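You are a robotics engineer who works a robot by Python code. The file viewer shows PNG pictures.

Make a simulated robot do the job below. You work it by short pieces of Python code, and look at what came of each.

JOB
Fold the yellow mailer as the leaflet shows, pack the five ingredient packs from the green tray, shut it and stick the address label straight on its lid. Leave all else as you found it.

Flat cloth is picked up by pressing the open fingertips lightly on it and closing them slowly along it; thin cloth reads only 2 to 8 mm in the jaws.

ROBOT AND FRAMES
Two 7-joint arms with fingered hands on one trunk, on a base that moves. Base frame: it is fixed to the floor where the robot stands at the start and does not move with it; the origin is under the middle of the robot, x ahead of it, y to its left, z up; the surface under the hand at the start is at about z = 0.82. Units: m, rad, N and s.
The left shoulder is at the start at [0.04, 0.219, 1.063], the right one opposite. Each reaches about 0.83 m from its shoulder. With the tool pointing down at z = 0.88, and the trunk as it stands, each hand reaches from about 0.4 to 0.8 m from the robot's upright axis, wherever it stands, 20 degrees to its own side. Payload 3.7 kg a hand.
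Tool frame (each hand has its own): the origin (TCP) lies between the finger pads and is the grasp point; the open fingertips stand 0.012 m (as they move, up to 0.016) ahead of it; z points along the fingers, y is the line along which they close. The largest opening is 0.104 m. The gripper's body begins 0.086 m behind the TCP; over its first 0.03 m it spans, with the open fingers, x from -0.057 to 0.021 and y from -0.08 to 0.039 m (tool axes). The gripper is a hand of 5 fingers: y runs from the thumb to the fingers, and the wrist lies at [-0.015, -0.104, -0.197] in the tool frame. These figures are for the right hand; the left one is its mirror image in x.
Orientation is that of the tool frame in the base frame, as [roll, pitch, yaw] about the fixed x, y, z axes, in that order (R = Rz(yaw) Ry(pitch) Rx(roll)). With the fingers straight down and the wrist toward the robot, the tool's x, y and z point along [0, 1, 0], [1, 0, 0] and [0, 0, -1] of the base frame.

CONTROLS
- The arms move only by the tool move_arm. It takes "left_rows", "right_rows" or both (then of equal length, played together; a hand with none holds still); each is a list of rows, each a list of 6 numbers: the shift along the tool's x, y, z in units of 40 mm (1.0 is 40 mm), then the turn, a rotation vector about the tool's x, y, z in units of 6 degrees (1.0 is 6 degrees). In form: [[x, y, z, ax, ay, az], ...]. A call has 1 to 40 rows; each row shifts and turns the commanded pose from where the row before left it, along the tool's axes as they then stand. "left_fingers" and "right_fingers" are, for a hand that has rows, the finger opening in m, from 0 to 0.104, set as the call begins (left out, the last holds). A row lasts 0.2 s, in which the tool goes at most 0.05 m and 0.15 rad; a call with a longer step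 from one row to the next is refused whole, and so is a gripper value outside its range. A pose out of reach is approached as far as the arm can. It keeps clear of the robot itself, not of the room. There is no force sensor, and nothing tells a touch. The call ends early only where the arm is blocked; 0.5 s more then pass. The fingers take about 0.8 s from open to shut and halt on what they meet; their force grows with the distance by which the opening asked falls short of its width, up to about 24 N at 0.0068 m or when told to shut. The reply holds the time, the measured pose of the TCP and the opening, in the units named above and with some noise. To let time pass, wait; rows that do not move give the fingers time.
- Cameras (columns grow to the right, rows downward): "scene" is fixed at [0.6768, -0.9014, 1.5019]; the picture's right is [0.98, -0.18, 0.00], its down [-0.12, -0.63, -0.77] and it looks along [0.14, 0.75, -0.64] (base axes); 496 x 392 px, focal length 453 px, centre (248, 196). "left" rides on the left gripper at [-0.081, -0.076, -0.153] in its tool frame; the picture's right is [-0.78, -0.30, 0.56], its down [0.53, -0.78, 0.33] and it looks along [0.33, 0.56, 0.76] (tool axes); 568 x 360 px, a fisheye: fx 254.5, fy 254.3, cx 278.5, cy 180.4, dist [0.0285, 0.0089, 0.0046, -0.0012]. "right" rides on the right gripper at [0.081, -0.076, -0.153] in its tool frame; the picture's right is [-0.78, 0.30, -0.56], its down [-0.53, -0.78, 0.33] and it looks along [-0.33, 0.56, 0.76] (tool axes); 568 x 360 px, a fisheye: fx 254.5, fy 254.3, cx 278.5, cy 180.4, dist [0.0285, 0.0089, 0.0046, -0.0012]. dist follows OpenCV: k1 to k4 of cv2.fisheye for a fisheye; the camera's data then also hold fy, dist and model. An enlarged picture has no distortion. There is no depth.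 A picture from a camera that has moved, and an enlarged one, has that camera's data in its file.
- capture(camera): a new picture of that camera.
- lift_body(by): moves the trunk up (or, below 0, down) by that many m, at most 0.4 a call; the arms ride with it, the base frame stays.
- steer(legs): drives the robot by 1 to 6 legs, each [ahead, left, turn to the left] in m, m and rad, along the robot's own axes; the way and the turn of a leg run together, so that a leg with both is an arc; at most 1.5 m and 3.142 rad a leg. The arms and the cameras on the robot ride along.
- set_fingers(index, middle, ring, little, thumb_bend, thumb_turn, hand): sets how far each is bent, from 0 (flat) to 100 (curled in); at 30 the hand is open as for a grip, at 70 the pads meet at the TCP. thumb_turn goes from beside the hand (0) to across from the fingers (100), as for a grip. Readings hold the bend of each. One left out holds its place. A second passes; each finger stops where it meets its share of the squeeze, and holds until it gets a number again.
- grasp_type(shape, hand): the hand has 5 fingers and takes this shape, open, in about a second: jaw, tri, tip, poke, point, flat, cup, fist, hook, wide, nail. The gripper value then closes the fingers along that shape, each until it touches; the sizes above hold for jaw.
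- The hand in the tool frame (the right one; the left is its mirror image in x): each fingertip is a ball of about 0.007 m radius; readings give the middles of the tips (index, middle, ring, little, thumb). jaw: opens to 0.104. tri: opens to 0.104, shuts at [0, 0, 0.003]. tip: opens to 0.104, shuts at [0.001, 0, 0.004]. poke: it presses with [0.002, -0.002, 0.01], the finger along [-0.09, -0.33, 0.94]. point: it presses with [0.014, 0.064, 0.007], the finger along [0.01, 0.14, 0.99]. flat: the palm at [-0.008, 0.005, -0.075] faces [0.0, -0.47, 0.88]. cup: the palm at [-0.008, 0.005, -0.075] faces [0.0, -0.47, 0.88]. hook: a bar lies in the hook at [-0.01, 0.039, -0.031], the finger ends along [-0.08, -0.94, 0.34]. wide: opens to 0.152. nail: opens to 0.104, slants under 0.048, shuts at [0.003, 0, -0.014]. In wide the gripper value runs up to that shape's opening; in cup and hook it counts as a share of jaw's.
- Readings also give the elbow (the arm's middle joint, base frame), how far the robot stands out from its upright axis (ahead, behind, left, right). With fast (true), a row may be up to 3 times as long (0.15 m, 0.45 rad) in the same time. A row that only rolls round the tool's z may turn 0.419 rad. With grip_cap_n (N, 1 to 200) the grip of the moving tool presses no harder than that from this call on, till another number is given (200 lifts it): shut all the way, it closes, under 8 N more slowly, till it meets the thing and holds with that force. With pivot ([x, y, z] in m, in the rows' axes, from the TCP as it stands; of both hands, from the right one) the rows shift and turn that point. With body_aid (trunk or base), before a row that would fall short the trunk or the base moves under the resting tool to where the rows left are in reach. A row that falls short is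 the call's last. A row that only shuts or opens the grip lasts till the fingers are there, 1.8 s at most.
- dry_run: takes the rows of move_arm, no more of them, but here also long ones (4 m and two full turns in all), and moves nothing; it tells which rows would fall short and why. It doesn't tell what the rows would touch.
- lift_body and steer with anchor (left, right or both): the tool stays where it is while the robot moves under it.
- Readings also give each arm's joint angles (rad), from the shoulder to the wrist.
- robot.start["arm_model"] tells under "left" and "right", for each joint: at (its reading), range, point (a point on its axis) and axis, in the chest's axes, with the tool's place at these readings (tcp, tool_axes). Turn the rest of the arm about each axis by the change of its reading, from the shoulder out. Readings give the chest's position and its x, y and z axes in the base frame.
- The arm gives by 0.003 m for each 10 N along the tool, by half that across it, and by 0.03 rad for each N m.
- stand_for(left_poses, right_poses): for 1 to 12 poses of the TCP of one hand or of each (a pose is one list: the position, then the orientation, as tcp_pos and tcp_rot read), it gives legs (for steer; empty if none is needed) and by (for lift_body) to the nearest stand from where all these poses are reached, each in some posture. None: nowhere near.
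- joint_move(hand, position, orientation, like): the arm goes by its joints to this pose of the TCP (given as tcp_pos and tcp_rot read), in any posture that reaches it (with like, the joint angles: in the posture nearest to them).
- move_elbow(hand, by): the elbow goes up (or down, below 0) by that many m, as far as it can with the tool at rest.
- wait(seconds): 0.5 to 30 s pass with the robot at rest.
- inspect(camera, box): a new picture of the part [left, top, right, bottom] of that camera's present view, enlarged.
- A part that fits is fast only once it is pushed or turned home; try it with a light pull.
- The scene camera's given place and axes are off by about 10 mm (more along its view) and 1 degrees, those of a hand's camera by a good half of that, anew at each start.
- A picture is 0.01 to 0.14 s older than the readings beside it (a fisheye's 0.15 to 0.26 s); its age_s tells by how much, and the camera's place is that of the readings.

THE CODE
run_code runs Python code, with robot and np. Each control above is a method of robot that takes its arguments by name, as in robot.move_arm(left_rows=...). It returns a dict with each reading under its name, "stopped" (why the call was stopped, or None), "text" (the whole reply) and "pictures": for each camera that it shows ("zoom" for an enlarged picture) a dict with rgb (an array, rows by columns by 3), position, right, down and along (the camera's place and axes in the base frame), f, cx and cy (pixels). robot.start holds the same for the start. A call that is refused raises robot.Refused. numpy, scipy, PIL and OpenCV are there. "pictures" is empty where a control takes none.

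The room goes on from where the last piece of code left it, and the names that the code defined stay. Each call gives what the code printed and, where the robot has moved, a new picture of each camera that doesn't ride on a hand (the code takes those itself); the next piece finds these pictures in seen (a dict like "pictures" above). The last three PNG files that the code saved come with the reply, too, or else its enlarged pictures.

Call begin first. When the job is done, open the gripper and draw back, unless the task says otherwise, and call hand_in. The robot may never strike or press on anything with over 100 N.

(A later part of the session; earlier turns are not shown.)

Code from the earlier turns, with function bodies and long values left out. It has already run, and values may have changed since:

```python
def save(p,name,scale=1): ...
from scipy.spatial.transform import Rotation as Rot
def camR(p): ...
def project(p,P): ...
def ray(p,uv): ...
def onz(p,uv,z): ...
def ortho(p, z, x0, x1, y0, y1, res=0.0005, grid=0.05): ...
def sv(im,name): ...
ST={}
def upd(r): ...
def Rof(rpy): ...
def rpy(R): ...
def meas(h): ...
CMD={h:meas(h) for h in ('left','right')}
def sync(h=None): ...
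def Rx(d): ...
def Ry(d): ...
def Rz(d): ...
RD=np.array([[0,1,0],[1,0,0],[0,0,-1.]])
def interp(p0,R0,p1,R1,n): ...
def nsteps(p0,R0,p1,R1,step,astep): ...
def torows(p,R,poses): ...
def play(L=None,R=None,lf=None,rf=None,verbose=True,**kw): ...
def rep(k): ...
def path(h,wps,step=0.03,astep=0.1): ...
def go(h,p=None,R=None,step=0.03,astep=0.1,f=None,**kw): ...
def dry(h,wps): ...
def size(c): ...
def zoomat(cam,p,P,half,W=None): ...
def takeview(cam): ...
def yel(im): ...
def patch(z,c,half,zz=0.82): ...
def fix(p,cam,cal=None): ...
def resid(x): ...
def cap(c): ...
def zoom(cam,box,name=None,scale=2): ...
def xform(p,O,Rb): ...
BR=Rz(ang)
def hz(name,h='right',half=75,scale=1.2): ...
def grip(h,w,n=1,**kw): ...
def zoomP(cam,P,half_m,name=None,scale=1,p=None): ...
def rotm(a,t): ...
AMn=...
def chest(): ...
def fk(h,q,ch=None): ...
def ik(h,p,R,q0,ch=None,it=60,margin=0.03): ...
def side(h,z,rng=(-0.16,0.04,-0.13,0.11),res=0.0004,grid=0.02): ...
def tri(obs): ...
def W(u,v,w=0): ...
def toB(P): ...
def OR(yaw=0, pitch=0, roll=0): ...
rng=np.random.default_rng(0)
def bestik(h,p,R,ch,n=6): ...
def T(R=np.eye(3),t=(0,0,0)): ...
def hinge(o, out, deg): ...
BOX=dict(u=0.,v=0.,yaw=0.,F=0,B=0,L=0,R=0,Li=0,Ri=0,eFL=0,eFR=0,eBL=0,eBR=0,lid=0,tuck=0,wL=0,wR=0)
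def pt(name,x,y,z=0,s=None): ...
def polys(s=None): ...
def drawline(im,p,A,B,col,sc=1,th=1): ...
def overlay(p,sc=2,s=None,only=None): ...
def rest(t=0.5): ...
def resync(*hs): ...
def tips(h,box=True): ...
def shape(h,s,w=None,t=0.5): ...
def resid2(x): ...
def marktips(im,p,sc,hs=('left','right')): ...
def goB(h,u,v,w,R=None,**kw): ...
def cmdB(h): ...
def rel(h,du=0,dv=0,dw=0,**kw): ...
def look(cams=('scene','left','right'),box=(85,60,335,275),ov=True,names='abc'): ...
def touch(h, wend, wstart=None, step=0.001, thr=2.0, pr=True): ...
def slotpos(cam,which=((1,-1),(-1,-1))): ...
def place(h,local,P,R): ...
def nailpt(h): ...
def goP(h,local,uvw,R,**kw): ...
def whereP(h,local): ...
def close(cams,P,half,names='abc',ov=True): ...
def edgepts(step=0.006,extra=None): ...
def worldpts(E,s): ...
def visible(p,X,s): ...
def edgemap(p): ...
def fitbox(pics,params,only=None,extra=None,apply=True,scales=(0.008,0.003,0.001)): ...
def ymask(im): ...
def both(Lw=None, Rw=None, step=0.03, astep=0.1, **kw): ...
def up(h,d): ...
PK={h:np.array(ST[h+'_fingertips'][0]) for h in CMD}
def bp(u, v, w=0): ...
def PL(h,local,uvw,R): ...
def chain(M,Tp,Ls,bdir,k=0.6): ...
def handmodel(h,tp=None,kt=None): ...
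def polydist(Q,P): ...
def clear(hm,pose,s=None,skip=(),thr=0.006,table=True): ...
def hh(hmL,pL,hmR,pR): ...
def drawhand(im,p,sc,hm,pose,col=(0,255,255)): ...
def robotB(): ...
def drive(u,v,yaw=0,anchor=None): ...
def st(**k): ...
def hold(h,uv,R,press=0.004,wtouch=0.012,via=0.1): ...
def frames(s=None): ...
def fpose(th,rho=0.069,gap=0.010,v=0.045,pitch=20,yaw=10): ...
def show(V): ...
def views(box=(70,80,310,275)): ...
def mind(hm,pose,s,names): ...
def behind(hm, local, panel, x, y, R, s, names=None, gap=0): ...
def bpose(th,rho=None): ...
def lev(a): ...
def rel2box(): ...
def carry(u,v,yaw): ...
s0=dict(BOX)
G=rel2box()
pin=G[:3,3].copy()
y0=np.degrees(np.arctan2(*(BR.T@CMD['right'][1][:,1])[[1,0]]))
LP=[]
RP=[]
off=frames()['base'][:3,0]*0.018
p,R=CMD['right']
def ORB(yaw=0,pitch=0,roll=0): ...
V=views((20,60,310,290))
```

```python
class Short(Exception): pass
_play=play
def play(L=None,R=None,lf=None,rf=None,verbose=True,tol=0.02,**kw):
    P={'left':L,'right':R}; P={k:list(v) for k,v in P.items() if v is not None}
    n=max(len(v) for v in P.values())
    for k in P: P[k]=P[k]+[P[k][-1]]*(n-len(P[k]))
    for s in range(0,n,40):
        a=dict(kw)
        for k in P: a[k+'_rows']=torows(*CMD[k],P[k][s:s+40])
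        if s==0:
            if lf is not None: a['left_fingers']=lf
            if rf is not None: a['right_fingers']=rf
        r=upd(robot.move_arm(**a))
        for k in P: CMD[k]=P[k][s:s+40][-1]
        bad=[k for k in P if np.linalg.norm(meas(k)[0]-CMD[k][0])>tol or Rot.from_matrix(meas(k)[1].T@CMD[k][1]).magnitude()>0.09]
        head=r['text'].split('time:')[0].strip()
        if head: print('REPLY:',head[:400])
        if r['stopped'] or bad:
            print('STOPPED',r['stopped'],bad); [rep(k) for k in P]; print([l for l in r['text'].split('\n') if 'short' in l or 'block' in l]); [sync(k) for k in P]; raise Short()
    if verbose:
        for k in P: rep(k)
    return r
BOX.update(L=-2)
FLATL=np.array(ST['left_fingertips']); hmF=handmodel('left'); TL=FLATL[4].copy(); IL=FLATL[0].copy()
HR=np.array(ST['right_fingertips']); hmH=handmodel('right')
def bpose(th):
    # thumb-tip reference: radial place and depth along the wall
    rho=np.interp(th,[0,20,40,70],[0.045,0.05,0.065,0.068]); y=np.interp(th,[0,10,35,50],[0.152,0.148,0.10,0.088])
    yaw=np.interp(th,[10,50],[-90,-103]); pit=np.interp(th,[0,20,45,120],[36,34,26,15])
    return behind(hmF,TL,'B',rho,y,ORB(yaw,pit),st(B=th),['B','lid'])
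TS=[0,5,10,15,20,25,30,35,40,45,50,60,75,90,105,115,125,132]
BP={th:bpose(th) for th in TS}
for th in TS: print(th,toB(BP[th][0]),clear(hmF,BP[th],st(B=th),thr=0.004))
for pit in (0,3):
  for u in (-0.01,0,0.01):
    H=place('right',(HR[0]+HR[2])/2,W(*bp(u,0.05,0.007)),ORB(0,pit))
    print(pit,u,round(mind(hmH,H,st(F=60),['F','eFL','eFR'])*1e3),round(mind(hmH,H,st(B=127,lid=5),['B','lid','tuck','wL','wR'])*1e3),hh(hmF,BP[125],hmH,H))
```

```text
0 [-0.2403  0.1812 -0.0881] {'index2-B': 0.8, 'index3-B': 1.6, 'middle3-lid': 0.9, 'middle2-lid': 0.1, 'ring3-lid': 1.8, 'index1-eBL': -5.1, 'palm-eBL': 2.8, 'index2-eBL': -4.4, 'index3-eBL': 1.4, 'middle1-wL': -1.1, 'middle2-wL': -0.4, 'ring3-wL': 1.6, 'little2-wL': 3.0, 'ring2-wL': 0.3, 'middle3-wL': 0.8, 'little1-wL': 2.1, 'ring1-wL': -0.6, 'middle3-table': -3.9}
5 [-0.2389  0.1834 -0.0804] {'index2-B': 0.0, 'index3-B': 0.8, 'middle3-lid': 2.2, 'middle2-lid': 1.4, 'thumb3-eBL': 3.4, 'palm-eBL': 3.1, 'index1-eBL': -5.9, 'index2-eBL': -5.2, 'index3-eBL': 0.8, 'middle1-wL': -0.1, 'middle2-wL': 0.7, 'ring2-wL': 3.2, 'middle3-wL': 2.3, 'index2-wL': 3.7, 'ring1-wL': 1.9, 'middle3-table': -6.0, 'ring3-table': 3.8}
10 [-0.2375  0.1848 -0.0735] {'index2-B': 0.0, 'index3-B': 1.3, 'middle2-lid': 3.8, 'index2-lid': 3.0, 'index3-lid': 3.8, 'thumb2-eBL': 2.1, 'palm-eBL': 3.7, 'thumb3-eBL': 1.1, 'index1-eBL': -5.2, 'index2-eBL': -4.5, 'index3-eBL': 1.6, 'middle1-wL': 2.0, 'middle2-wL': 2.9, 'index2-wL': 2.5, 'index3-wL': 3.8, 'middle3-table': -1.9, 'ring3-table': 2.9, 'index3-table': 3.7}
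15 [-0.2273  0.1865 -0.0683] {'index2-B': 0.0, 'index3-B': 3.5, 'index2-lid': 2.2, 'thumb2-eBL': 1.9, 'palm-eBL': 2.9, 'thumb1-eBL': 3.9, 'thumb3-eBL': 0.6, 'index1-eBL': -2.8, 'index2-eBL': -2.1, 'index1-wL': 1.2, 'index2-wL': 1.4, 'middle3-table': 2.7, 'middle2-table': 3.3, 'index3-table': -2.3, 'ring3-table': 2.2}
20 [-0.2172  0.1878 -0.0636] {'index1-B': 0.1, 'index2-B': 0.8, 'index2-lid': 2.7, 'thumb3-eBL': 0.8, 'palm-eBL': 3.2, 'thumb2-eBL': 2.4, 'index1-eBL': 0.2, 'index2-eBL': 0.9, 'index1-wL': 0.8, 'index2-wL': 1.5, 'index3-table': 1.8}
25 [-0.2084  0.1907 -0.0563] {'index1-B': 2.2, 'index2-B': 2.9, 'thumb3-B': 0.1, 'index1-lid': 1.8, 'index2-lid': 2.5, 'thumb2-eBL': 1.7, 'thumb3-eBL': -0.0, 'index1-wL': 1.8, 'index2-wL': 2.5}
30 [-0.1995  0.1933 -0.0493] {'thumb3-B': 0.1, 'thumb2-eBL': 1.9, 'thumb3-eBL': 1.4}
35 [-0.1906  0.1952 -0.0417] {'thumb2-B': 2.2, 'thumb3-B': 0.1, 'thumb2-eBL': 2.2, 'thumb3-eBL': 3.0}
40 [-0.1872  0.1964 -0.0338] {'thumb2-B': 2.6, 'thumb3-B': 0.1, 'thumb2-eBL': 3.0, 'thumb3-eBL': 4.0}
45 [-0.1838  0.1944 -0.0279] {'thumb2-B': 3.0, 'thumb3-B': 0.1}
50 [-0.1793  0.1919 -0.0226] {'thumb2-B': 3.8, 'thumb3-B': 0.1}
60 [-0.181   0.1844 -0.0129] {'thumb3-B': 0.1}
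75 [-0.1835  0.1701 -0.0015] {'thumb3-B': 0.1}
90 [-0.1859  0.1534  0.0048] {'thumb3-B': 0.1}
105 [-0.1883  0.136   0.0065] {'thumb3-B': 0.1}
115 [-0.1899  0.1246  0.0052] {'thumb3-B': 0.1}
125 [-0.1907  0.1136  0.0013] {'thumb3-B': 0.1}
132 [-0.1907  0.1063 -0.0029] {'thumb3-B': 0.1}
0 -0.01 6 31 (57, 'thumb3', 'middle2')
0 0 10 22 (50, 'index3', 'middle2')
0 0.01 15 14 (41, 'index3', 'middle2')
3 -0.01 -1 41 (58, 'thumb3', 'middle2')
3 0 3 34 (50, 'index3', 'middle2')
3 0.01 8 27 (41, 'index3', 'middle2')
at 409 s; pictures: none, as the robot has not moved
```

```python
upd(robot.set_fingers(middle=10,ring=8,hand='left')); rest(1.0); print(ST['left_fingertips'])
FLATL=np.array(ST['left_fingertips']); hmF=handmodel('left'); TL=FLATL[4].copy(); IL=FLATL[0].copy()
def bpose(th):
    rho=np.interp(th,[0,20,40,70],[0.043,0.047,0.063,0.068]); y=np.interp(th,[0,14,35,50,90],[0.151,0.149,0.10,0.088,0.075])
    yaw=np.interp(th,[10,50],[-88,-103]); pit=np.interp(th,[0,14,25,45,120],[42,42,33,26,15])
    return behind(hmF,TL,'B',rho,y,ORB(yaw,pit),st(B=th),['B','lid'])
BP={th:bpose(th) for th in TS}
for th in TS[:11]: print(th,toB(BP[th][0]+BP[th][1]@IL),clear(hmF,BP[th],st(B=th),thr=0.004))
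H=place('right',(HR[0]+HR[2])/2,W(*bp(0.008,0.055,0.007)),ORB(0,0))
pre=(BP[0][0]+BR@[-0.0,0,-0.015],BP[0][1]); pre0=(pre[0]+BR@[-0.11,0.02,0],pre[1])
def stand(L=None,R=None):
    a={}
    if L: a['left_poses']=[[*map(float,p),*map(float,rpy(S))] for p,S in L]
    if R: a['right_poses']=[[*map(float,p),*map(float,rpy(S))] for p,S in R]
    r=robot.stand_for(**a); return r['text']
print(stand([pre0,pre,BP[25],BP[60],BP[125]],[H]))
def ikpath(h,poses,ch,q0=None,n=10):
    best=None
    for s in ([np.array(q0)] if q0 is not None else [rng.uniform(*AMn[h]['rng'].T) for _ in range(n)]):
        q=s; m=9; Q=[]
        for p,R in poses:
            q,e=ik(h,p,R,q,ch,it=80)
            if e>1e-3: m=None; break
            m=min(m,np.minimum(q-AMn[h]['rng'][:,0],AMn[h]['rng'][:,1]-q).min()); Q.append(q)
        if m is not None and (best is None or m>best[0]): best=(m,Q)
    return best
for u,v,Hh in[(-0.66,0,1.166),(-0.72,0,1.166),(-0.72,-0.08,1.166),(-0.72,-0.08,1.08),(-0.66,-0.1,1.12),(-0.76,-0.05,1.1)]:
    c=W(u,v); c[2]=Hh
    a=ikpath('left',[pre0,pre,BP[25],BP[60],BP[125]],(c,BR)); b=ikpath('right',[H],(c,BR)); print(u,v,Hh,a and round(a[0],2),b and round(b[0],2))
```

```text
[[-0.0106, 0.0941, -0.0214], [0.0113, 0.0931, -0.0084], [0.031, 0.0888, -0.0156], [0.0552, 0.0756, -0.0366], [-0.0403, 0.056, -0.0473]]
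0 [-0.1772  0.1699 -0.0129] {'index2-B': 0.0, 'index3-B': 0.8, 'index1-eBL': -3.5, 'index2-eBL': -2.8, 'index3-eBL': 0.3, 'middle1-wL': 0.7, 'ring1-wL': 3.2, 'middle2-wL': 1.4, 'ring2-wL': 3.9, 'middle3-table': 1.0}
5 [-0.1765  0.1722 -0.0066] {'index2-B': 0.1, 'index3-B': 0.9, 'index1-eBL': -3.2, 'index2-eBL': -2.5, 'index3-eBL': 0.6, 'middle1-wL': 2.6, 'middle2-wL': 3.3, 'middle3-table': 0.2}
10 [-0.1758  0.1737  0.0002] {'index2-B': 0.1, 'index3-B': 0.9, 'index1-eBL': -3.1, 'index2-eBL': -2.4, 'index3-eBL': 0.7, 'index2-wL': 3.5, 'middle3-table': -0.5}
15 [-0.1718  0.1728  0.0066] {'index2-B': 0.0, 'index3-B': 0.9, 'index2-lid': 2.7, 'index3-lid': 3.3, 'index1-eBL': -3.1, 'index2-eBL': -2.4, 'thumb3-eBL': 1.2, 'index3-eBL': 1.2, 'index2-wL': 3.0, 'index3-wL': 3.8, 'middle3-table': -5.0, 'ring3-table': 2.9}
20 [-0.1589  0.1711  0.0099] {'index1-B': 2.8, 'index2-B': 0.1, 'index3-B': 3.2, 'index2-lid': 2.2, 'thumb3-eBL': -0.9, 'palm-eBL': 2.5, 'thumb2-eBL': 1.5, 'index1-eBL': -2.1, 'index2-eBL': -1.4, 'index1-wL': 1.8, 'index2-wL': 2.5, 'middle3-table': -6.1, 'middle2-table': 1.1, 'ring3-table': -3.0}
25 [-0.1463  0.172   0.013 ] {'index1-B': 0.2, 'index2-B': 0.9, 'thumb3-B': 0.1, 'index1-lid': 1.2, 'index2-lid': 1.9, 'thumb2-eBL': 0.1, 'palm-eBL': 2.8, 'thumb1-eBL': 3.5, 'thumb3-eBL': -1.6, 'index1-eBL': 1.2, 'index2-eBL': 2.1, 'index1-wL': 0.5, 'index2-wL': 1.2, 'middle3-table': -3.4, 'ring3-table': 0.3}
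30 [-0.1338  0.1733  0.0164] {'thumb3-B': 0.1, 'thumb2-eBL': 1.9, 'thumb3-eBL': 0.9, 'middle3-table': -0.2, 'ring3-table': 3.7}
35 [-0.1214  0.1731  0.0218] {'thumb2-B': 2.2, 'thumb3-B': 0.1, 'thumb2-eBL': 2.1, 'thumb3-eBL': 2.9}
40 [-0.1168  0.1721  0.0276] {'thumb2-B': 2.5, 'thumb3-B': 0.1, 'thumb2-eBL': 2.9, 'thumb3-eBL': 3.9}
45 [-0.1123  0.168   0.0314] {'thumb2-B': 3.0, 'thumb3-B': 0.1}
50 [-0.1078  0.1634  0.0359] {'thumb2-B': 3.8, 'thumb3-B': 0.1}
legs: [[0.075, 0.0, 0.0]]
by: 0.0
-0.66 0 1.166 0.27 0.39
-0.72 0 1.166 0.28 0.63
-0.72 -0.08 1.166 0.67 0.45
-0.72 -0.08 1.08 0.35 0.51
-0.66 -0.1 1.12 0.38 0.64
-0.76 -0.05 1.1 0.47 None
at 411 s; pictures: scene
```

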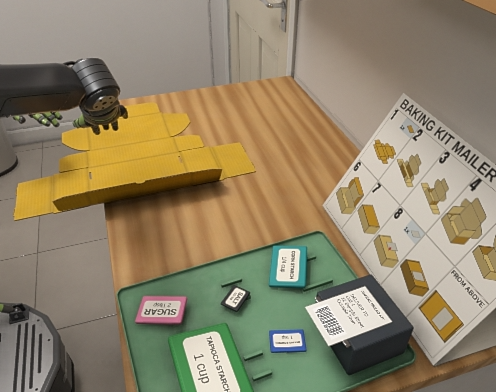

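```python
def bpose(th):
    rho=np.interp(th,[0,20,40,70],[0.043,0.047,0.063,0.068]); y=np.interp(th,[0,18,38,50,90],[0.152,0.15,0.105,0.088,0.075])
    yaw=np.interp(th,[15,55],[-88,-103]); pit=np.interp(th,[0,18,32,50,120],[42,42,33,26,15]); ro=np.interp(th,[0,20,35,70],[0,16,18,0])
    R=BR@Rz(yaw+BOX['yaw'])@Rx(ro)@Ry(-pit)@RD
    return behind(hmF,TL,'B',rho,y,R,st(B=th),['B','lid'])
BP={th:bpose(th) for th in TS}
for th in TS[:12]: print(th,toB(BP[th][0]+BP[th][1]@IL),clear(hmF,BP[th],st(B=th),thr=0.003))
drive(-0.71,-0.07)
pre=(BP[0][0]+BR@[-0.0,0,-0.015],BP[0][1]); pre0=(pre[0]+BR@[-0.10,0.02,0],pre[1])
print(cmdB('left'),toB(pre0[0]))
print(dry('left',[(pre0[0]+[0,0,0.17],OR(-5,25)),(pre0[0]+[0,0,0.08],pre0[1]),pre0,pre]+[BP[t] for t in TS])[:400])
print(dry('right',[(H[0]+[0,0,0.08],H[1]),H])[:300])
```

```text
0 [-0.1782  0.1699 -0.0125] {'index2-B': 0.0, 'index3-B': 0.8, 'index1-eBL': -3.9, 'index2-eBL': -3.2, 'index3-eBL': -0.1, 'middle1-wL': 0.5, 'ring1-wL': 2.7, 'middle2-wL': 1.2, 'middle3-table': 2.0}
5 [-0.1776  0.1718 -0.0062] {'index2-B': 0.0, 'index3-B': 0.8, 'index1-eBL': -3.7, 'index2-eBL': -3.0, 'index3-eBL': 0.1, 'middle1-wL': 0.7, 'middle2-wL': 1.4, 'middle3-table': 1.4}
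10 [-0.1771  0.1732  0.0004] {'index2-B': 0.0, 'index3-B': 0.8, 'index1-eBL': -3.6, 'index2-eBL': -2.9, 'index3-eBL': 0.4, 'middle1-wL': 1.1, 'middle2-wL': 1.8, 'middle3-table': 0.8}
15 [-0.1765  0.174   0.0072] {'index2-B': 0.1, 'index3-B': 0.9, 'index1-eBL': -3.4, 'index2-eBL': -2.7, 'index3-eBL': 0.6, 'middle1-wL': 1.7, 'middle2-wL': 2.4, 'middle3-table': 1.1}
20 [-0.1706  0.1729  0.013 ] {'index2-B': 0.1, 'index3-B': 1.3, 'index2-lid': 2.4, 'index1-eBL': -3.0, 'index2-eBL': -2.3, 'index3-eBL': 2.1, 'middle1-wL': 2.5}
25 [-0.1582  0.1746  0.0185] {'index1-B': 2.3, 'index2-B': 0.0, 'index2-lid': 1.0, 'index1-eBL': -1.3, 'index2-eBL': -0.6, 'index1-wL': -0.5, 'index2-wL': 0.2}
30 [-0.146   0.1756  0.0241] {'index1-B': 0.0, 'index2-B': 0.7, 'index1-lid': 0.2, 'index2-lid': 0.7, 'index1-eBL': 2.2, 'index2-eBL': 2.9, 'index1-wL': -1.0, 'index2-wL': -0.3}
35 [-0.1339  0.1755  0.0307] {'thumb3-B': 2.8, 'index1-lid': 0.1, 'index2-lid': 0.8, 'index1-wL': 0.6, 'palm-wL': 2.7}
40 [-0.1236  0.1736  0.0373] {'thumb2-B': 2.3, 'thumb3-B': 0.1, 'index1-lid': 1.5, 'index2-lid': 2.2, 'thumb2-eBL': 1.9, 'thumb3-eBL': 2.3, 'index1-wL': 2.4, 'palm-wL': 0.8}
45 [-0.1158  0.17    0.0397] {'thumb2-B': 2.3, 'thumb3-B': 0.1, 'thumb2-eBL': 2.9}
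50 [-0.1082  0.1657  0.0419] {'thumb2-B': 2.9, 'thumb3-B': 0.1}
60 [-0.1045  0.1566  0.0473] {'thumb3-B': 0.1}
drive None [-0.7124 -0.077 ] 0.20773118478032515
[-0.3554  0.0919  0.0973] [-0.3341  0.1988 -0.1063]
left hand would fall short: row 1 (row 1: joint 4 at its end (1 is at the shoulder); short by 0.108 m and 0.628 rad; another posture of the arm reaches the last pose; with body_aid the robot looks for a place from which the rows are in reach)
left fingertips at the last pose, as now bent (base frame): [[0.553, 0.1, 0.865], [0.559, 0.122, 0.852], [0.556, 0.143, 0.859], [0.541, 0.168, 0.875], [0.507
every row is in reach
right fingertips at the last pose, as now bent (base frame): [[0.512, 0.046, 0.83], [0.529, 0.061, 0.83], [0.55, 0.051, 0.831], [0.575, 0.049, 0.858], [0.481, 0.02, 0.868]]
at 414 s; pictures: scene
```

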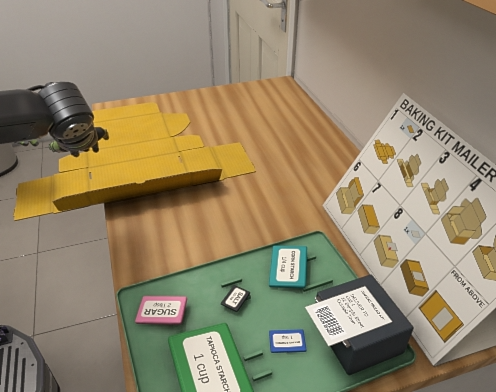

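```python
def check(h,wps,hm=None,s=None,thr=0.005,skip=()):
    hm=hm or handmodel(h); P=path(h,wps,step=0.015,astep=0.1); out={}
    for p in P:
        for k,v in clear(hm,p,s,skip=skip,thr=thr).items(): out[k]=min(v,out.get(k,99))
    return out
print(ST['left_joint angles'],ST['left_elbow'],np.degrees(rpy(BR.T@CMD['left'][1]@RD.T)))
for wps in ([(W(-0.35,0.22,0.06),OR(-35,20)),(W(-0.36,0.22,-0.06),OR(-25,35)),pre0,pre],[(W(-0.35,0.22,0.08),OR(-40,15)),(W(-0.37,0.22,0.0),OR(-40,25)),(W(-0.36,0.22,-0.1),OR(-30,38)),pre0,pre]):
    print(check('left',wps)); print(dry('left',wps+[BP[t] for t in TS])[:300])
```

```text
[0.658, 1.339, -0.963, 2.513, 0.78, -0.785, 0.607] [0.0073, 0.4172, 1.1036] [ -0.1173 -12.4098 -39.8624]
{'middle3-table': 2.0}
left hand would fall short: row 18, 19, 20, 21, 22 (row 18: joint 3, 5 at its end (1 is at the shoulder); short by 0.007 m and 0.017 rad; another posture of the arm reaches the last pose; with body_aid the robot looks for a place from which the rows are in reach)
left fingertips at the last pose, as
{'middle3-table': 2.0}
left hand would fall short: row 19, 20, 21, 22, 23 (row 19: joint 3, 5 at its end (1 is at the shoulder); short by 0.007 m and 0.017 rad; another posture of the arm reaches the last pose; with body_aid the robot looks for a place from which the rows are in reach)
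left fingertips at the last pose, as
at 414 s; pictures: scene
```

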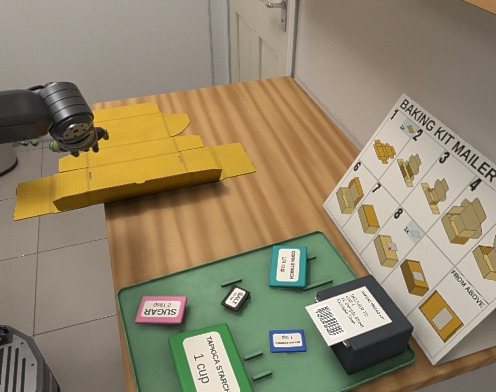

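```python
wps=[(W(-0.35,0.22,0.06),OR(-35,20)),(W(-0.36,0.22,-0.06),OR(-25,35)),pre0,pre]
def follow(h,wps,q=None,ch=None):
    q=np.array(ST[h+'_joint angles']) if q is None else q; cur=CMD[h]; out=[]
    for w in wps:
        for p,R in interp(*cur,*w,nsteps(*cur,*w,0.03,0.1)): q,e=ik(h,p,R,q,ch)
        cur=w; out.append((q.copy(),e))
    return out
for q,e in follow('left',wps+[BP[t] for t in TS])[::2]: print(np.round(q,2),round(e,4))
def bpose(th,pe=26,ye=-103,re=0):
    rho=np.interp(th,[0,20,40,70],[0.043,0.047,0.063,0.068]); y=np.interp(th,[0,18,38,50,90],[0.152,0.15,0.105,0.088,0.075])
    yaw=np.interp(th,[15,55],[-88,ye]); pit=np.interp(th,[0,18,32,50,120],[42,42,33,28,pe]); ro=np.interp(th,[0,20,35,70],[0,16,18,re])
    R=BR@Rz(yaw+BOX['yaw'])@Rx(ro)@Ry(-pit)@RD
    return behind(hmF,TL,'B',rho,y,R,st(B=th),['B','lid'])
for a in [(30,-103,0),(38,-103,0),(30,-115,0),(20,-115,0),(30,-103,15),(30,-103,-15)]:
    B2={th:bpose(th,*a) for th in TS}; print(a,dry('left',wps+[B2[t] for t in TS])[:130], clear(hmF,B2[90],st(B=90),thr=0.003),clear(hmF,B2[132],st(B=132),thr=0.003))
```

```text
[ 0.71  1.72 -1.34  2.27  0.35 -0.05  0.9 ] 0.0001
[ 0.87  0.92 -2.3   1.86 -0.95 -1.56  2.42] 0.0
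[ 1.01  0.83 -2.21  1.74 -0.78 -1.36  2.39] 0.0
[ 1.06  0.86 -2.23  1.8  -0.74 -1.38  2.24] 0.0
[ 1.14  0.9  -2.26  1.85 -0.7  -1.35  2.07] 0.0
[ 1.28  0.95 -2.27  1.9  -0.57 -1.16  1.97] 0.0
[ 1.4   0.99 -2.27  1.9  -0.46 -0.98  1.92] 0.0
[ 1.47  1.   -2.26  1.87 -0.37 -0.79  1.93] 0.0
[ 1.54  0.99 -2.24  1.87 -0.23 -0.62  1.97] 0.0
[ 1.64  0.87 -2.3   1.9   0.01 -0.67  1.88] 0.0
[ 1.65  0.79 -2.31  1.89  0.1  -0.71  1.86] 0.0
(30, -103, 0) every row is in reach
left fingertips at the last pose, as now bent (base frame): [[0.556, 0.1, 0.876], [0.565, 0.121, 0.865], [0. {'thumb3-B': 0.1} {'thumb3-B': 0.1}
(38, -103, 0) every row is in reach
left fingertips at the last pose, as now bent (base frame): [[0.556, 0.1, 0.882], [0.567, 0.121, 0.872], [0. {'thumb3-B': 0.1} {'thumb3-B': 0.1}
(30, -115, 0) every row is in reach
left fingertips at the last pose, as now bent (base frame): [[0.56, 0.09, 0.876], [0.573, 0.108, 0.865], [0. {'thumb3-B': 0.1} {'thumb3-B': 0.1}
(20, -115, 0) every row is in reach
left fingertips at the last pose, as now bent (base frame): [[0.559, 0.091, 0.869], [0.57, 0.11, 0.857], [0. {'thumb3-B': 0.1} {'thumb3-B': 0.7, 'index3-B': 0.1}
(30, -103, 15) every row is in reach
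left fingertips at the last pose, as now bent (base frame): [[0.556, 0.101, 0.884], [0.565, 0.124, 0.879], [ {'thumb3-B': 0.1} {'thumb3-B': 0.1}
(30, -103, -15) every row is in reach
left fingertips at the last pose, as now bent (base frame): [[0.556, 0.098, 0.869], [0.565, 0.116, 0.852], [ {'thumb3-B': 0.1} {'thumb3-B': 0.1}
at 414 s; pictures: scene
```

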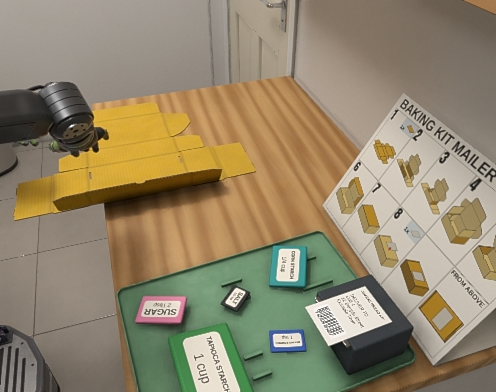

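```python
TS=list(range(0,136,3)); BP={th:bpose(th,30,-105,0) for th in TS}
for th in TS[:14]: print(th,{k:v for k,v in clear(hmF,BP[th],st(B=th),thr=0.02).items() if k.startswith(('cam','wrist'))})
go('right',H[0]+[0,0,0.08],H[1]); go('right',H[0]+[0,0,0.012],H[1],step=0.02); resync('right'); go('right',H[0]+[0,0,0.002],H[1],step=0.005); go('right',H[0]-[0,0,0.007],H[1],step=0.002)
print(ST['right_fingertips'],tips('right')[:3])
play(L=path('left',wps[:3])); resync('left'); go('left',*pre,step=0.015)
V=views((20,60,310,290)); show(V)
```

```text
0 {}
3 {}
6 {}
9 {}
12 {}
15 {}
18 {}
21 {'cam-Li': 18.5}
24 {'cam-Li': 15.0}
27 {'cam-Li': 14.9}
30 {'cam-Li': 18.5}
33 {}
36 {}
39 {}
right pos [ 0.5274 -0.0326  0.9022] err mm [-1.6 -1.8  0.1] rot err deg [ 0.4 -0.1  0.1] w 0.0397
right pos [ 0.5277 -0.0296  0.8313] err mm [-1.3  1.2 -2.8] rot err deg [0.4 0.1 0. ] w 0.0397
right pos [ 0.5314 -0.0329  0.8266] err mm [ 2.4 -2.1  2.5] rot err deg [-0.2 -0.   0. ] w 0.0397
right pos [ 0.5313 -0.0316  0.8183] err mm [ 2.3 -0.8  3.2] rot err deg [ 0.6 -0.  -0.1] w 0.039
[[0.0102, 0.0846, -0.0122], [-0.0099, 0.0929, -0.0071], [-0.0305, 0.0799, -0.008], [-0.0553, 0.0742, -0.0363], [0.0413, 0.0561, -0.0458]] [[-0.1456  0.0309  0.0086]
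 [-0.1255  0.0392  0.0036]
 [-0.105   0.026   0.0044]]
left pos [0.3061 0.1964 0.7167] err mm [-0.1 -0.8  0.2] rot err deg [ 0.3  0.1 -0.3] w 0.0391
left pos [0.4091 0.1887 0.7174] err mm [1.3 0.3 0.9] rot err deg [-0.  -0.3  0. ] w 0.0391
at 429 s; pictures: scene, a.png, b.png, c.png
```

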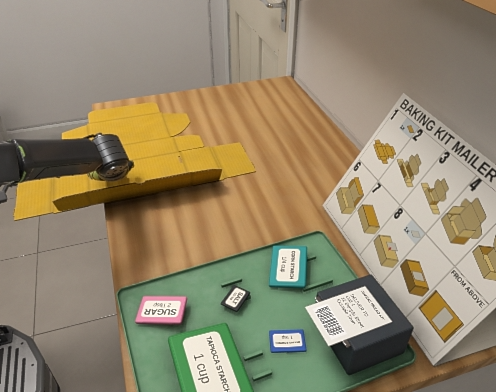

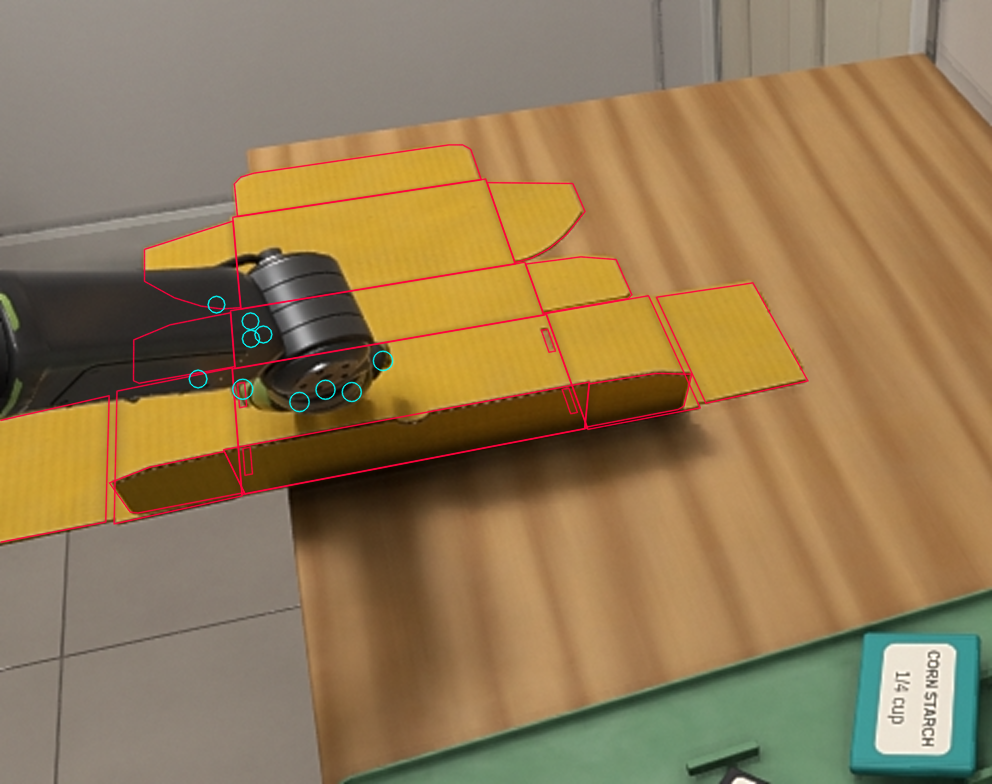

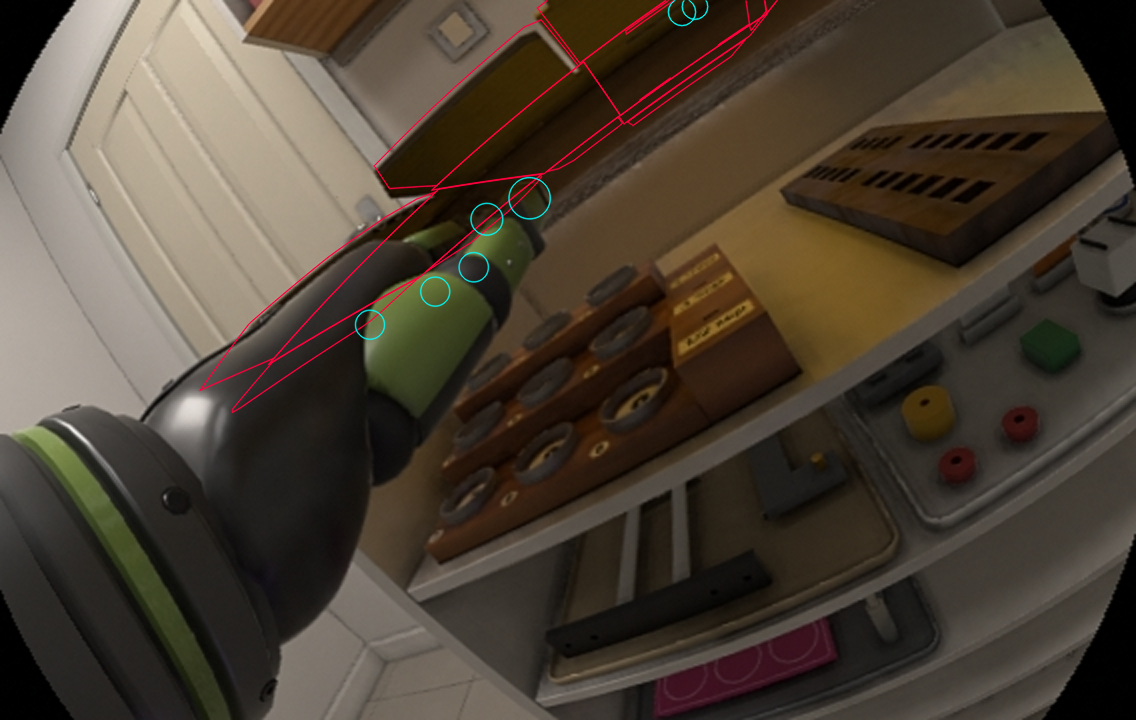

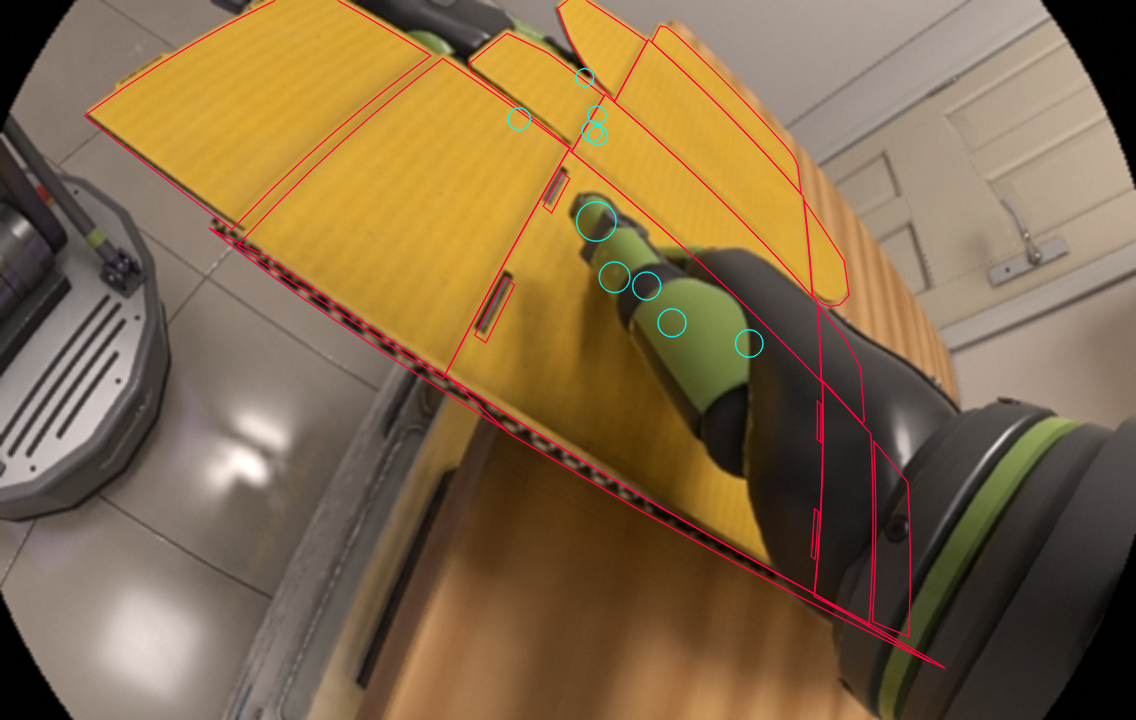

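```python
rel('right',0,0,-0.005,step=0.002); print(ST['right_fingertips'][:3])
go('left',*BP[0],step=0.005)
play(L=[BP[t] for t in TS if 0<t<=24]); rep('right'); print(ST['left_fingertips'],ST['right_fingertips'][:3])
BOX.update(B=20); V=views((20,40,310,270)); fitbox([V['scene'],V['right']],['u','v','yaw','B','tilt','lid']); show(V)
```

```text
right pos [ 0.5289 -0.0295  0.8175] err mm [-0.1  1.3  7.4] rot err deg [ 1.5 -0.1  0. ] w 0.04
[[0.0103, 0.0785, -0.0067], [-0.011, 0.0921, -0.0069], [-0.0301, 0.0789, -0.008]]
left pos [0.408  0.1903 0.7314] err mm [ 0.2  1.9 -0.1] rot err deg [-0.  -0.3  0. ] w 0.0391
left pos [0.4172 0.22   0.7719] err mm [-1.4  1.3  0.8] rot err deg [ 0.1 -0.3  0.3] w 0.0385
right pos [ 0.5325 -0.0309  0.8176] err mm [ 3.5 -0.1  7.5] rot err deg [ 1.4  0.  -0.5] w 0.0405
[[-0.0117, 0.0932, -0.02], [0.0161, 0.0874, -0.003], [0.0308, 0.0886, -0.0152], [0.0552, 0.0756, -0.0366], [-0.0403, 0.056, -0.0473]] [[0.0073, 0.08, -0.0079], [-0.007, 0.0941, -0.0102], [-0.0281, 0.0821, -0.0105]]
{'u': -0.0673, 'v': 0.0145, 'yaw': 86.5, 'B': 18.6, 'tilt': -0.2, 'lid': -1.9} inliers<1.5mm 0.41 of 899
at 433 s; pictures: scene, a.png, b.png, c.png
```

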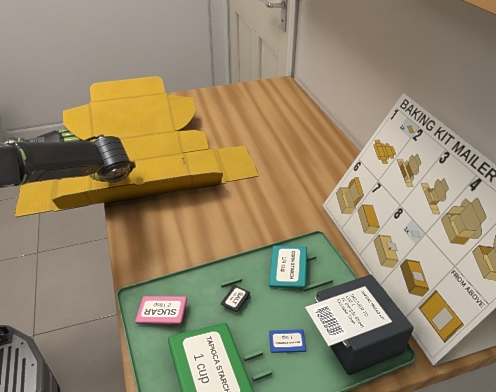

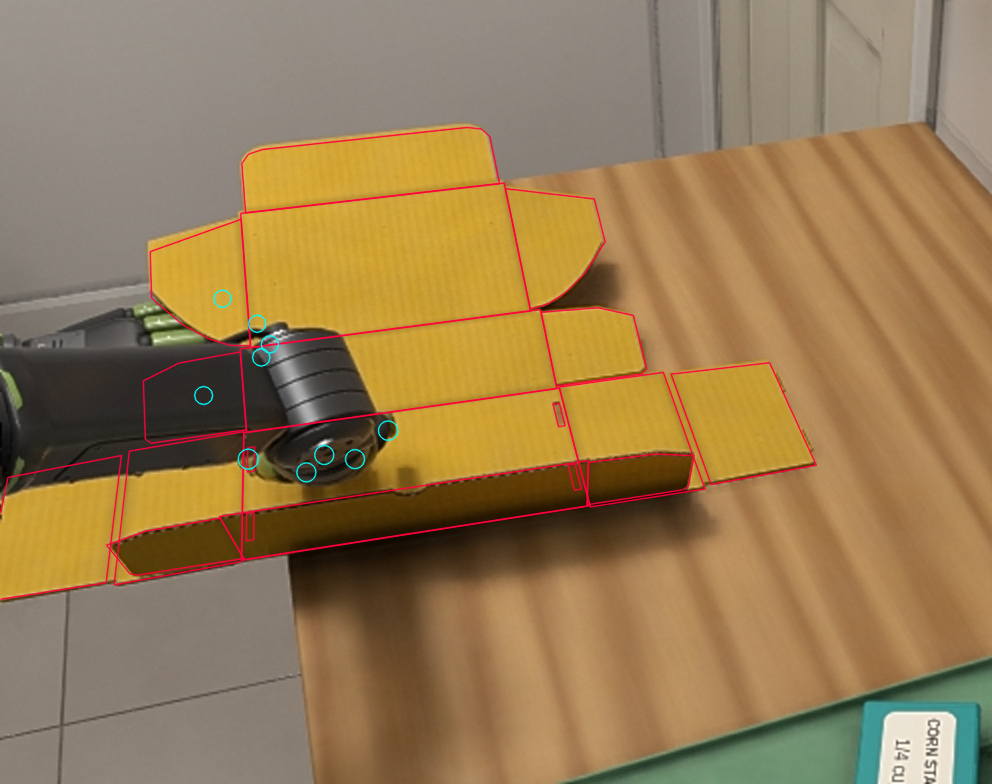

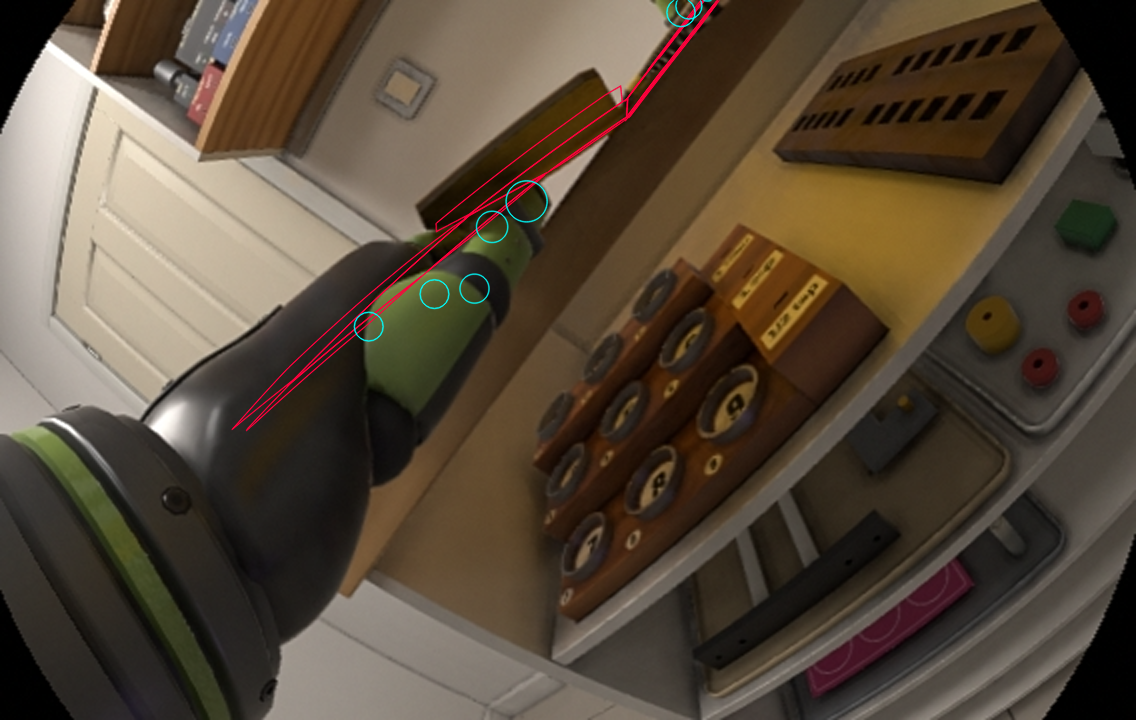

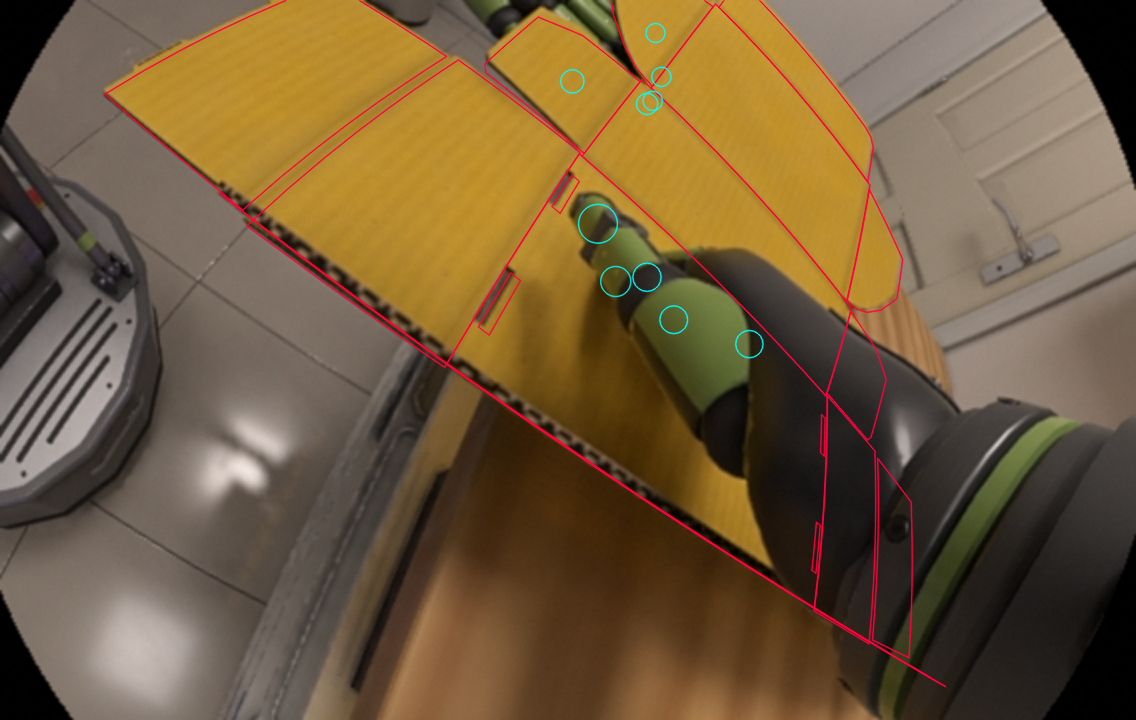

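```python
def bpose(th,pe=30,ye=-105,re=0):
    rho=np.interp(th,[0,20,40,70],[0.043,0.047,0.063,0.068]); y=np.interp(th,[0,18,38,55],[0.152,0.15,0.10,0.06])
    yaw=np.interp(th,[15,55],[-88,ye]); pit=np.interp(th,[0,18,32,50,120],[42,42,33,28,pe]); ro=np.interp(th,[0,20,35,70],[0,16,18,re])
    R=BR@Rz(yaw+BOX['yaw'])@Rx(ro)@Ry(-pit)@RD
    return behind(hmF,TL,'B',rho,y,R,st(B=th,lid=0,tilt=0),['B','lid'])
BOX.update(tilt=0,lid=0)
rel('right',0,0,-0.003,step=0.002)
P=[bpose(t) for t in np.arange(26,51,1.5)]
for t in (26,32,38,44,50): print(t,clear(hmF,bpose(t),st(B=t),thr=0.002))
play(L=P); rep('right'); print(ST['left_fingertips'],ST['right_fingertips'][:3])
BOX.update(B=45); V=views((20,20,310,250)); fitbox([V['scene'],V['right']],['u','v','yaw','B','tilt','lid'],scales=(0.02,0.008,0.003,0.001)); show(V)
```

```text
right pos [ 0.5311 -0.0294  0.8169] err mm [2.1 1.4 9.8] rot err deg [ 2.  -0.2  0.1] w 0.0418
26 {'index1-B': 0.0, 'index2-B': 0.3, 'index2-lid': 1.4, 'index1-eBL': -0.2, 'index2-eBL': 0.5, 'index1-wL': -0.5, 'index2-wL': 0.2}
32 {'index1-B': 1.7, 'index1-lid': 0.1, 'index2-lid': 0.8, 'index1-wL': 0.4, 'index2-wL': 1.7}
38 {'thumb3-B': 0.5, 'index1-lid': 0.1, 'index2-lid': 0.8, 'index1-wL': 1.6, 'palm-wL': 0.6}
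44 {'thumb3-B': 0.1}
50 {'thumb3-B': 0.1}
left pos [0.4948 0.2233 0.8048] err mm [-1.3  1.8 -1.3] rot err deg [ 0.2 -0.1 -0.1] w 0.0389
right pos [ 0.5335 -0.0315  0.8162] err mm [ 4.5 -0.7  9.1] rot err deg [ 1.9 -0.1 -0.6] w 0.0426
[[-0.0115, 0.0942, -0.022], [0.0111, 0.0911, -0.008], [0.0312, 0.0894, -0.0145], [0.0552, 0.0756, -0.0366], [-0.0394, 0.055, -0.0449]] [[0.005, 0.0795, -0.008], [-0.0182, 0.0931, -0.0089], [-0.0292, 0.0819, -0.0106]]
{'u': -0.0563, 'v': -0.0001, 'yaw': 78.2, 'B': 43.7, 'tilt': -0.1, 'lid': 2.5} inliers<1.5mm 0.56 of 877
at 438 s; pictures: scene, a.png, b.png, c.png
```

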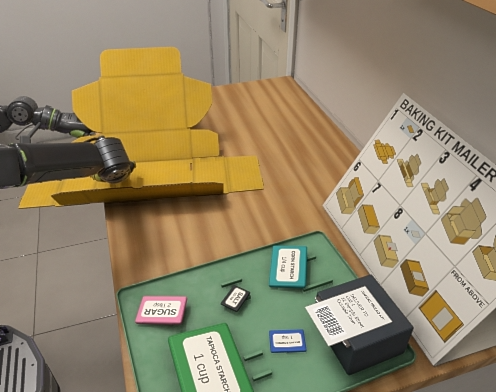

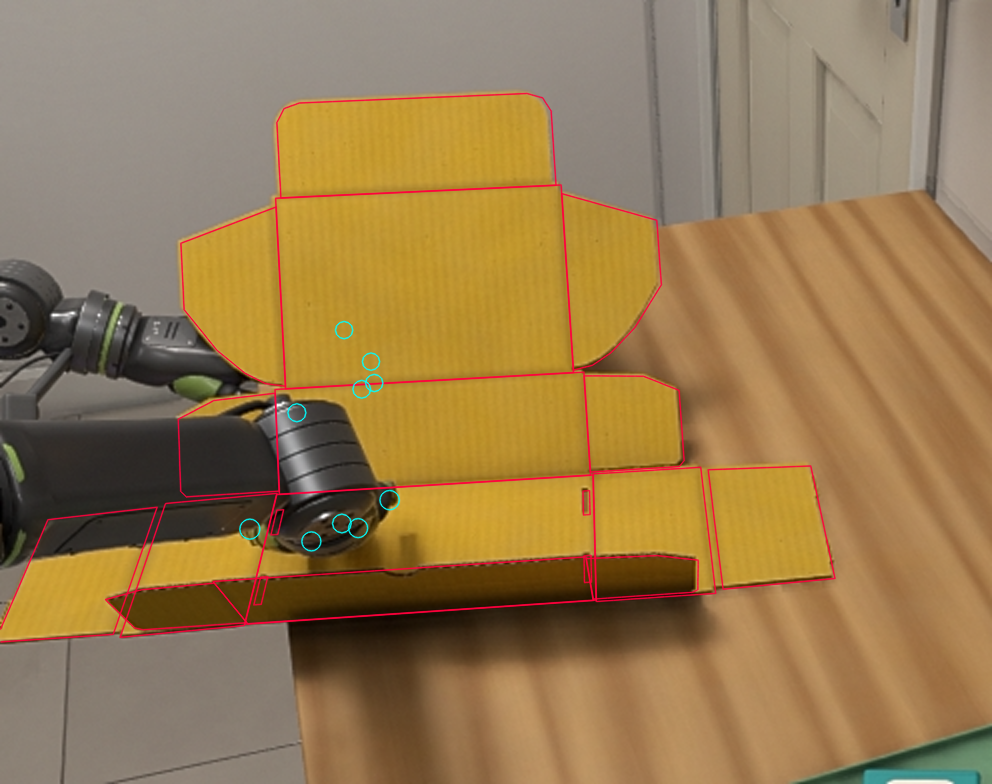

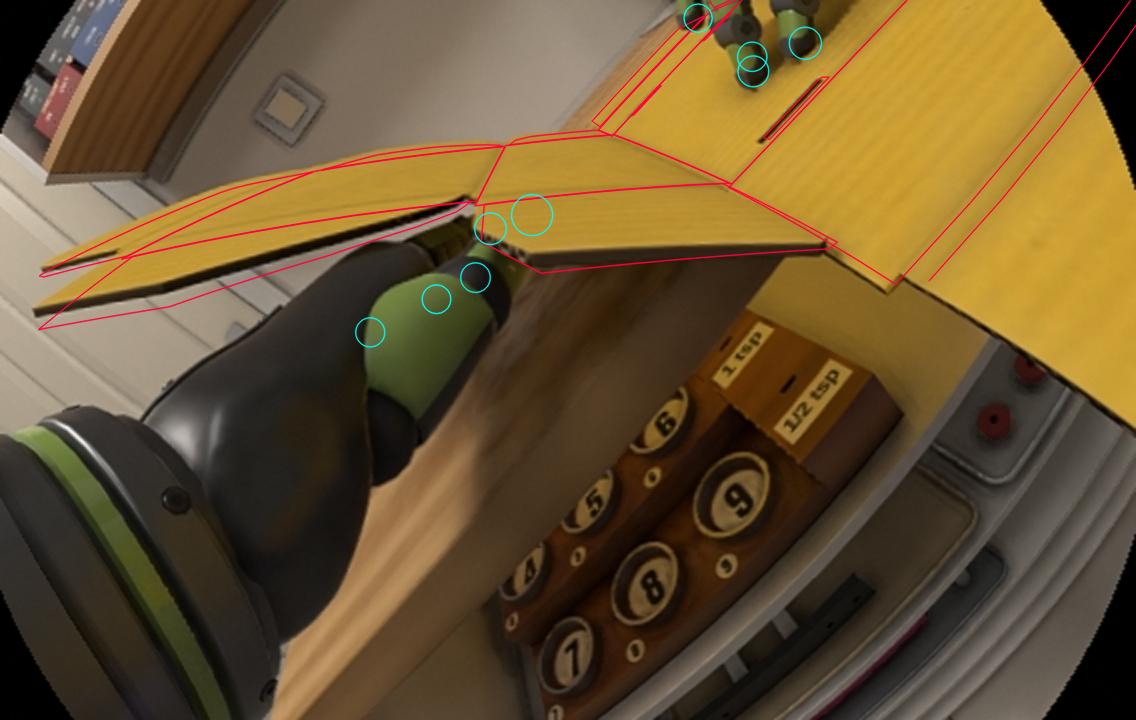

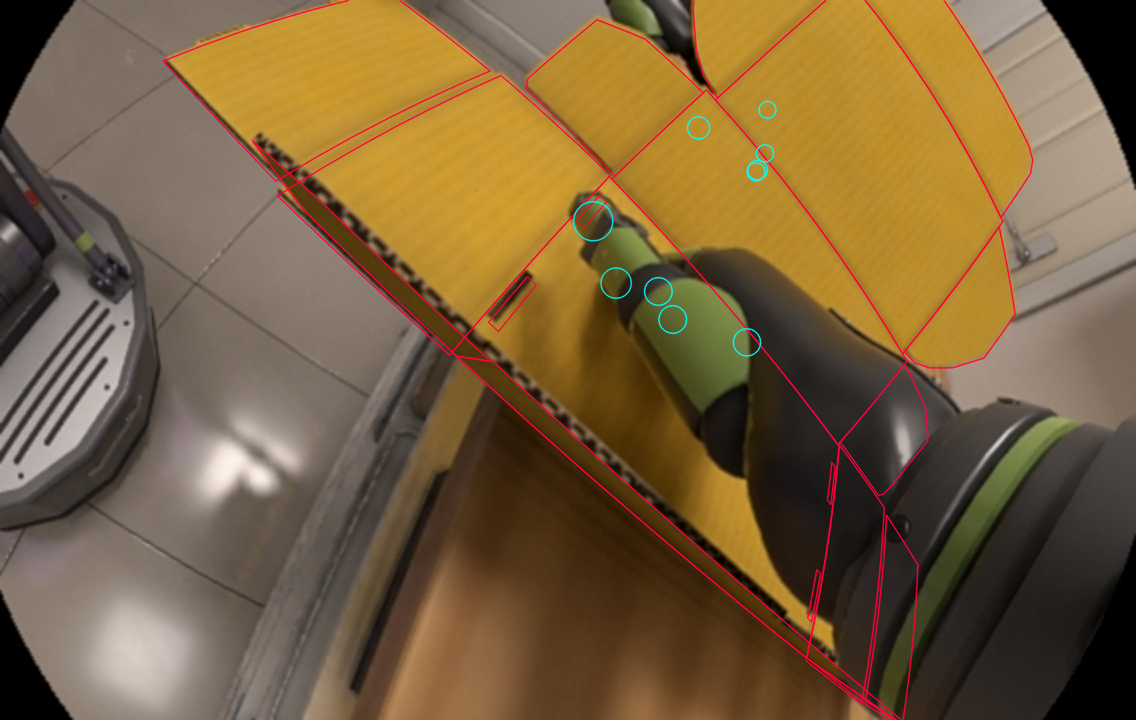

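```python
def inP(panel,P,s=None): return (np.linalg.inv(frames(s)[panel])@np.r_[P,1])[:3]
BOX.update(tilt=0)
print('hold',[inP('base',t) for t in tips('right',False)[:3]]); print('left',[inP('B',t) for t in tips('left',False)[[0,4]]])
yh=np.mean([inP('base',t)[1] for t in tips('right',False)[:3]])
def bpose(th,y,rho=0.068,yaw=-105,pit=29,ro=0):
    R=BR@Rz(yaw+BOX['yaw'])@Rx(ro)@Ry(-pit)@RD
    return behind(hmF,TL,'B',rho,y,R,st(B=th,lid=0,tilt=0),['B','lid'])
y0=inP('B',tips('left',False)[4])[1]
P=[bpose(t,np.interp(t,[46,70],[y0,yh]),np.interp(t,[46,60],[0.072,0.068]),np.interp(t,[46,60],[-96,-105]),29,np.interp(t,[46,70],[10,0])) for t in np.arange(47,78,1.5)]
print(np.linalg.norm(P[0][0]-CMD['left'][0]),dry('left',P[::4])[:100])
go('left',*P[0],step=0.003,astep=0.03); play(L=P[1:]); rep('right'); print(ST['left_fingertips'][4])
BOX.update(B=72); V=views((20,10,310,250)); fitbox([V['scene'],V['right']],['u','v','yaw','B','lid'],scales=(0.02,0.008,0.003,0.001)); show(V)
```

```text
hold [array([0.0085, 0.0849, 0.004 ]), array([0.0262, 0.0647, 0.0055]), array([0.0173, 0.0518, 0.0069])]
left [array([ 0.0847,  0.0566, -0.0221]), array([ 0.0651,  0.1041, -0.0079])]
0.007461300931748616 every row is in reach
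left fingertips at the last pose, as now bent (base frame): [[0.599, 0.15, 0.8
left pos [0.4987 0.2295 0.8082] err mm [-1.3  1.8  0.7] rot err deg [0.1 0.  0.4] w 0.0384
left pos [0.5365 0.1874 0.8197] err mm [-0.3  2.7  1.4] rot err deg [-0.7 -0.3  0.4] w 0.0362
right pos [ 0.531  -0.0309  0.8176] err mm [ 2.  -0.1 10.5] rot err deg [ 1.7 -0.1 -0.4] w 0.0414
[-0.0374, 0.057, -0.0456]
{'u': -0.0591, 'v': -0.0004, 'yaw': 78.5, 'B': 62.8, 'lid': 18.7} inliers<1.5mm 0.42 of 848
at 444 s; pictures: scene, a.png, b.png, c.png
```

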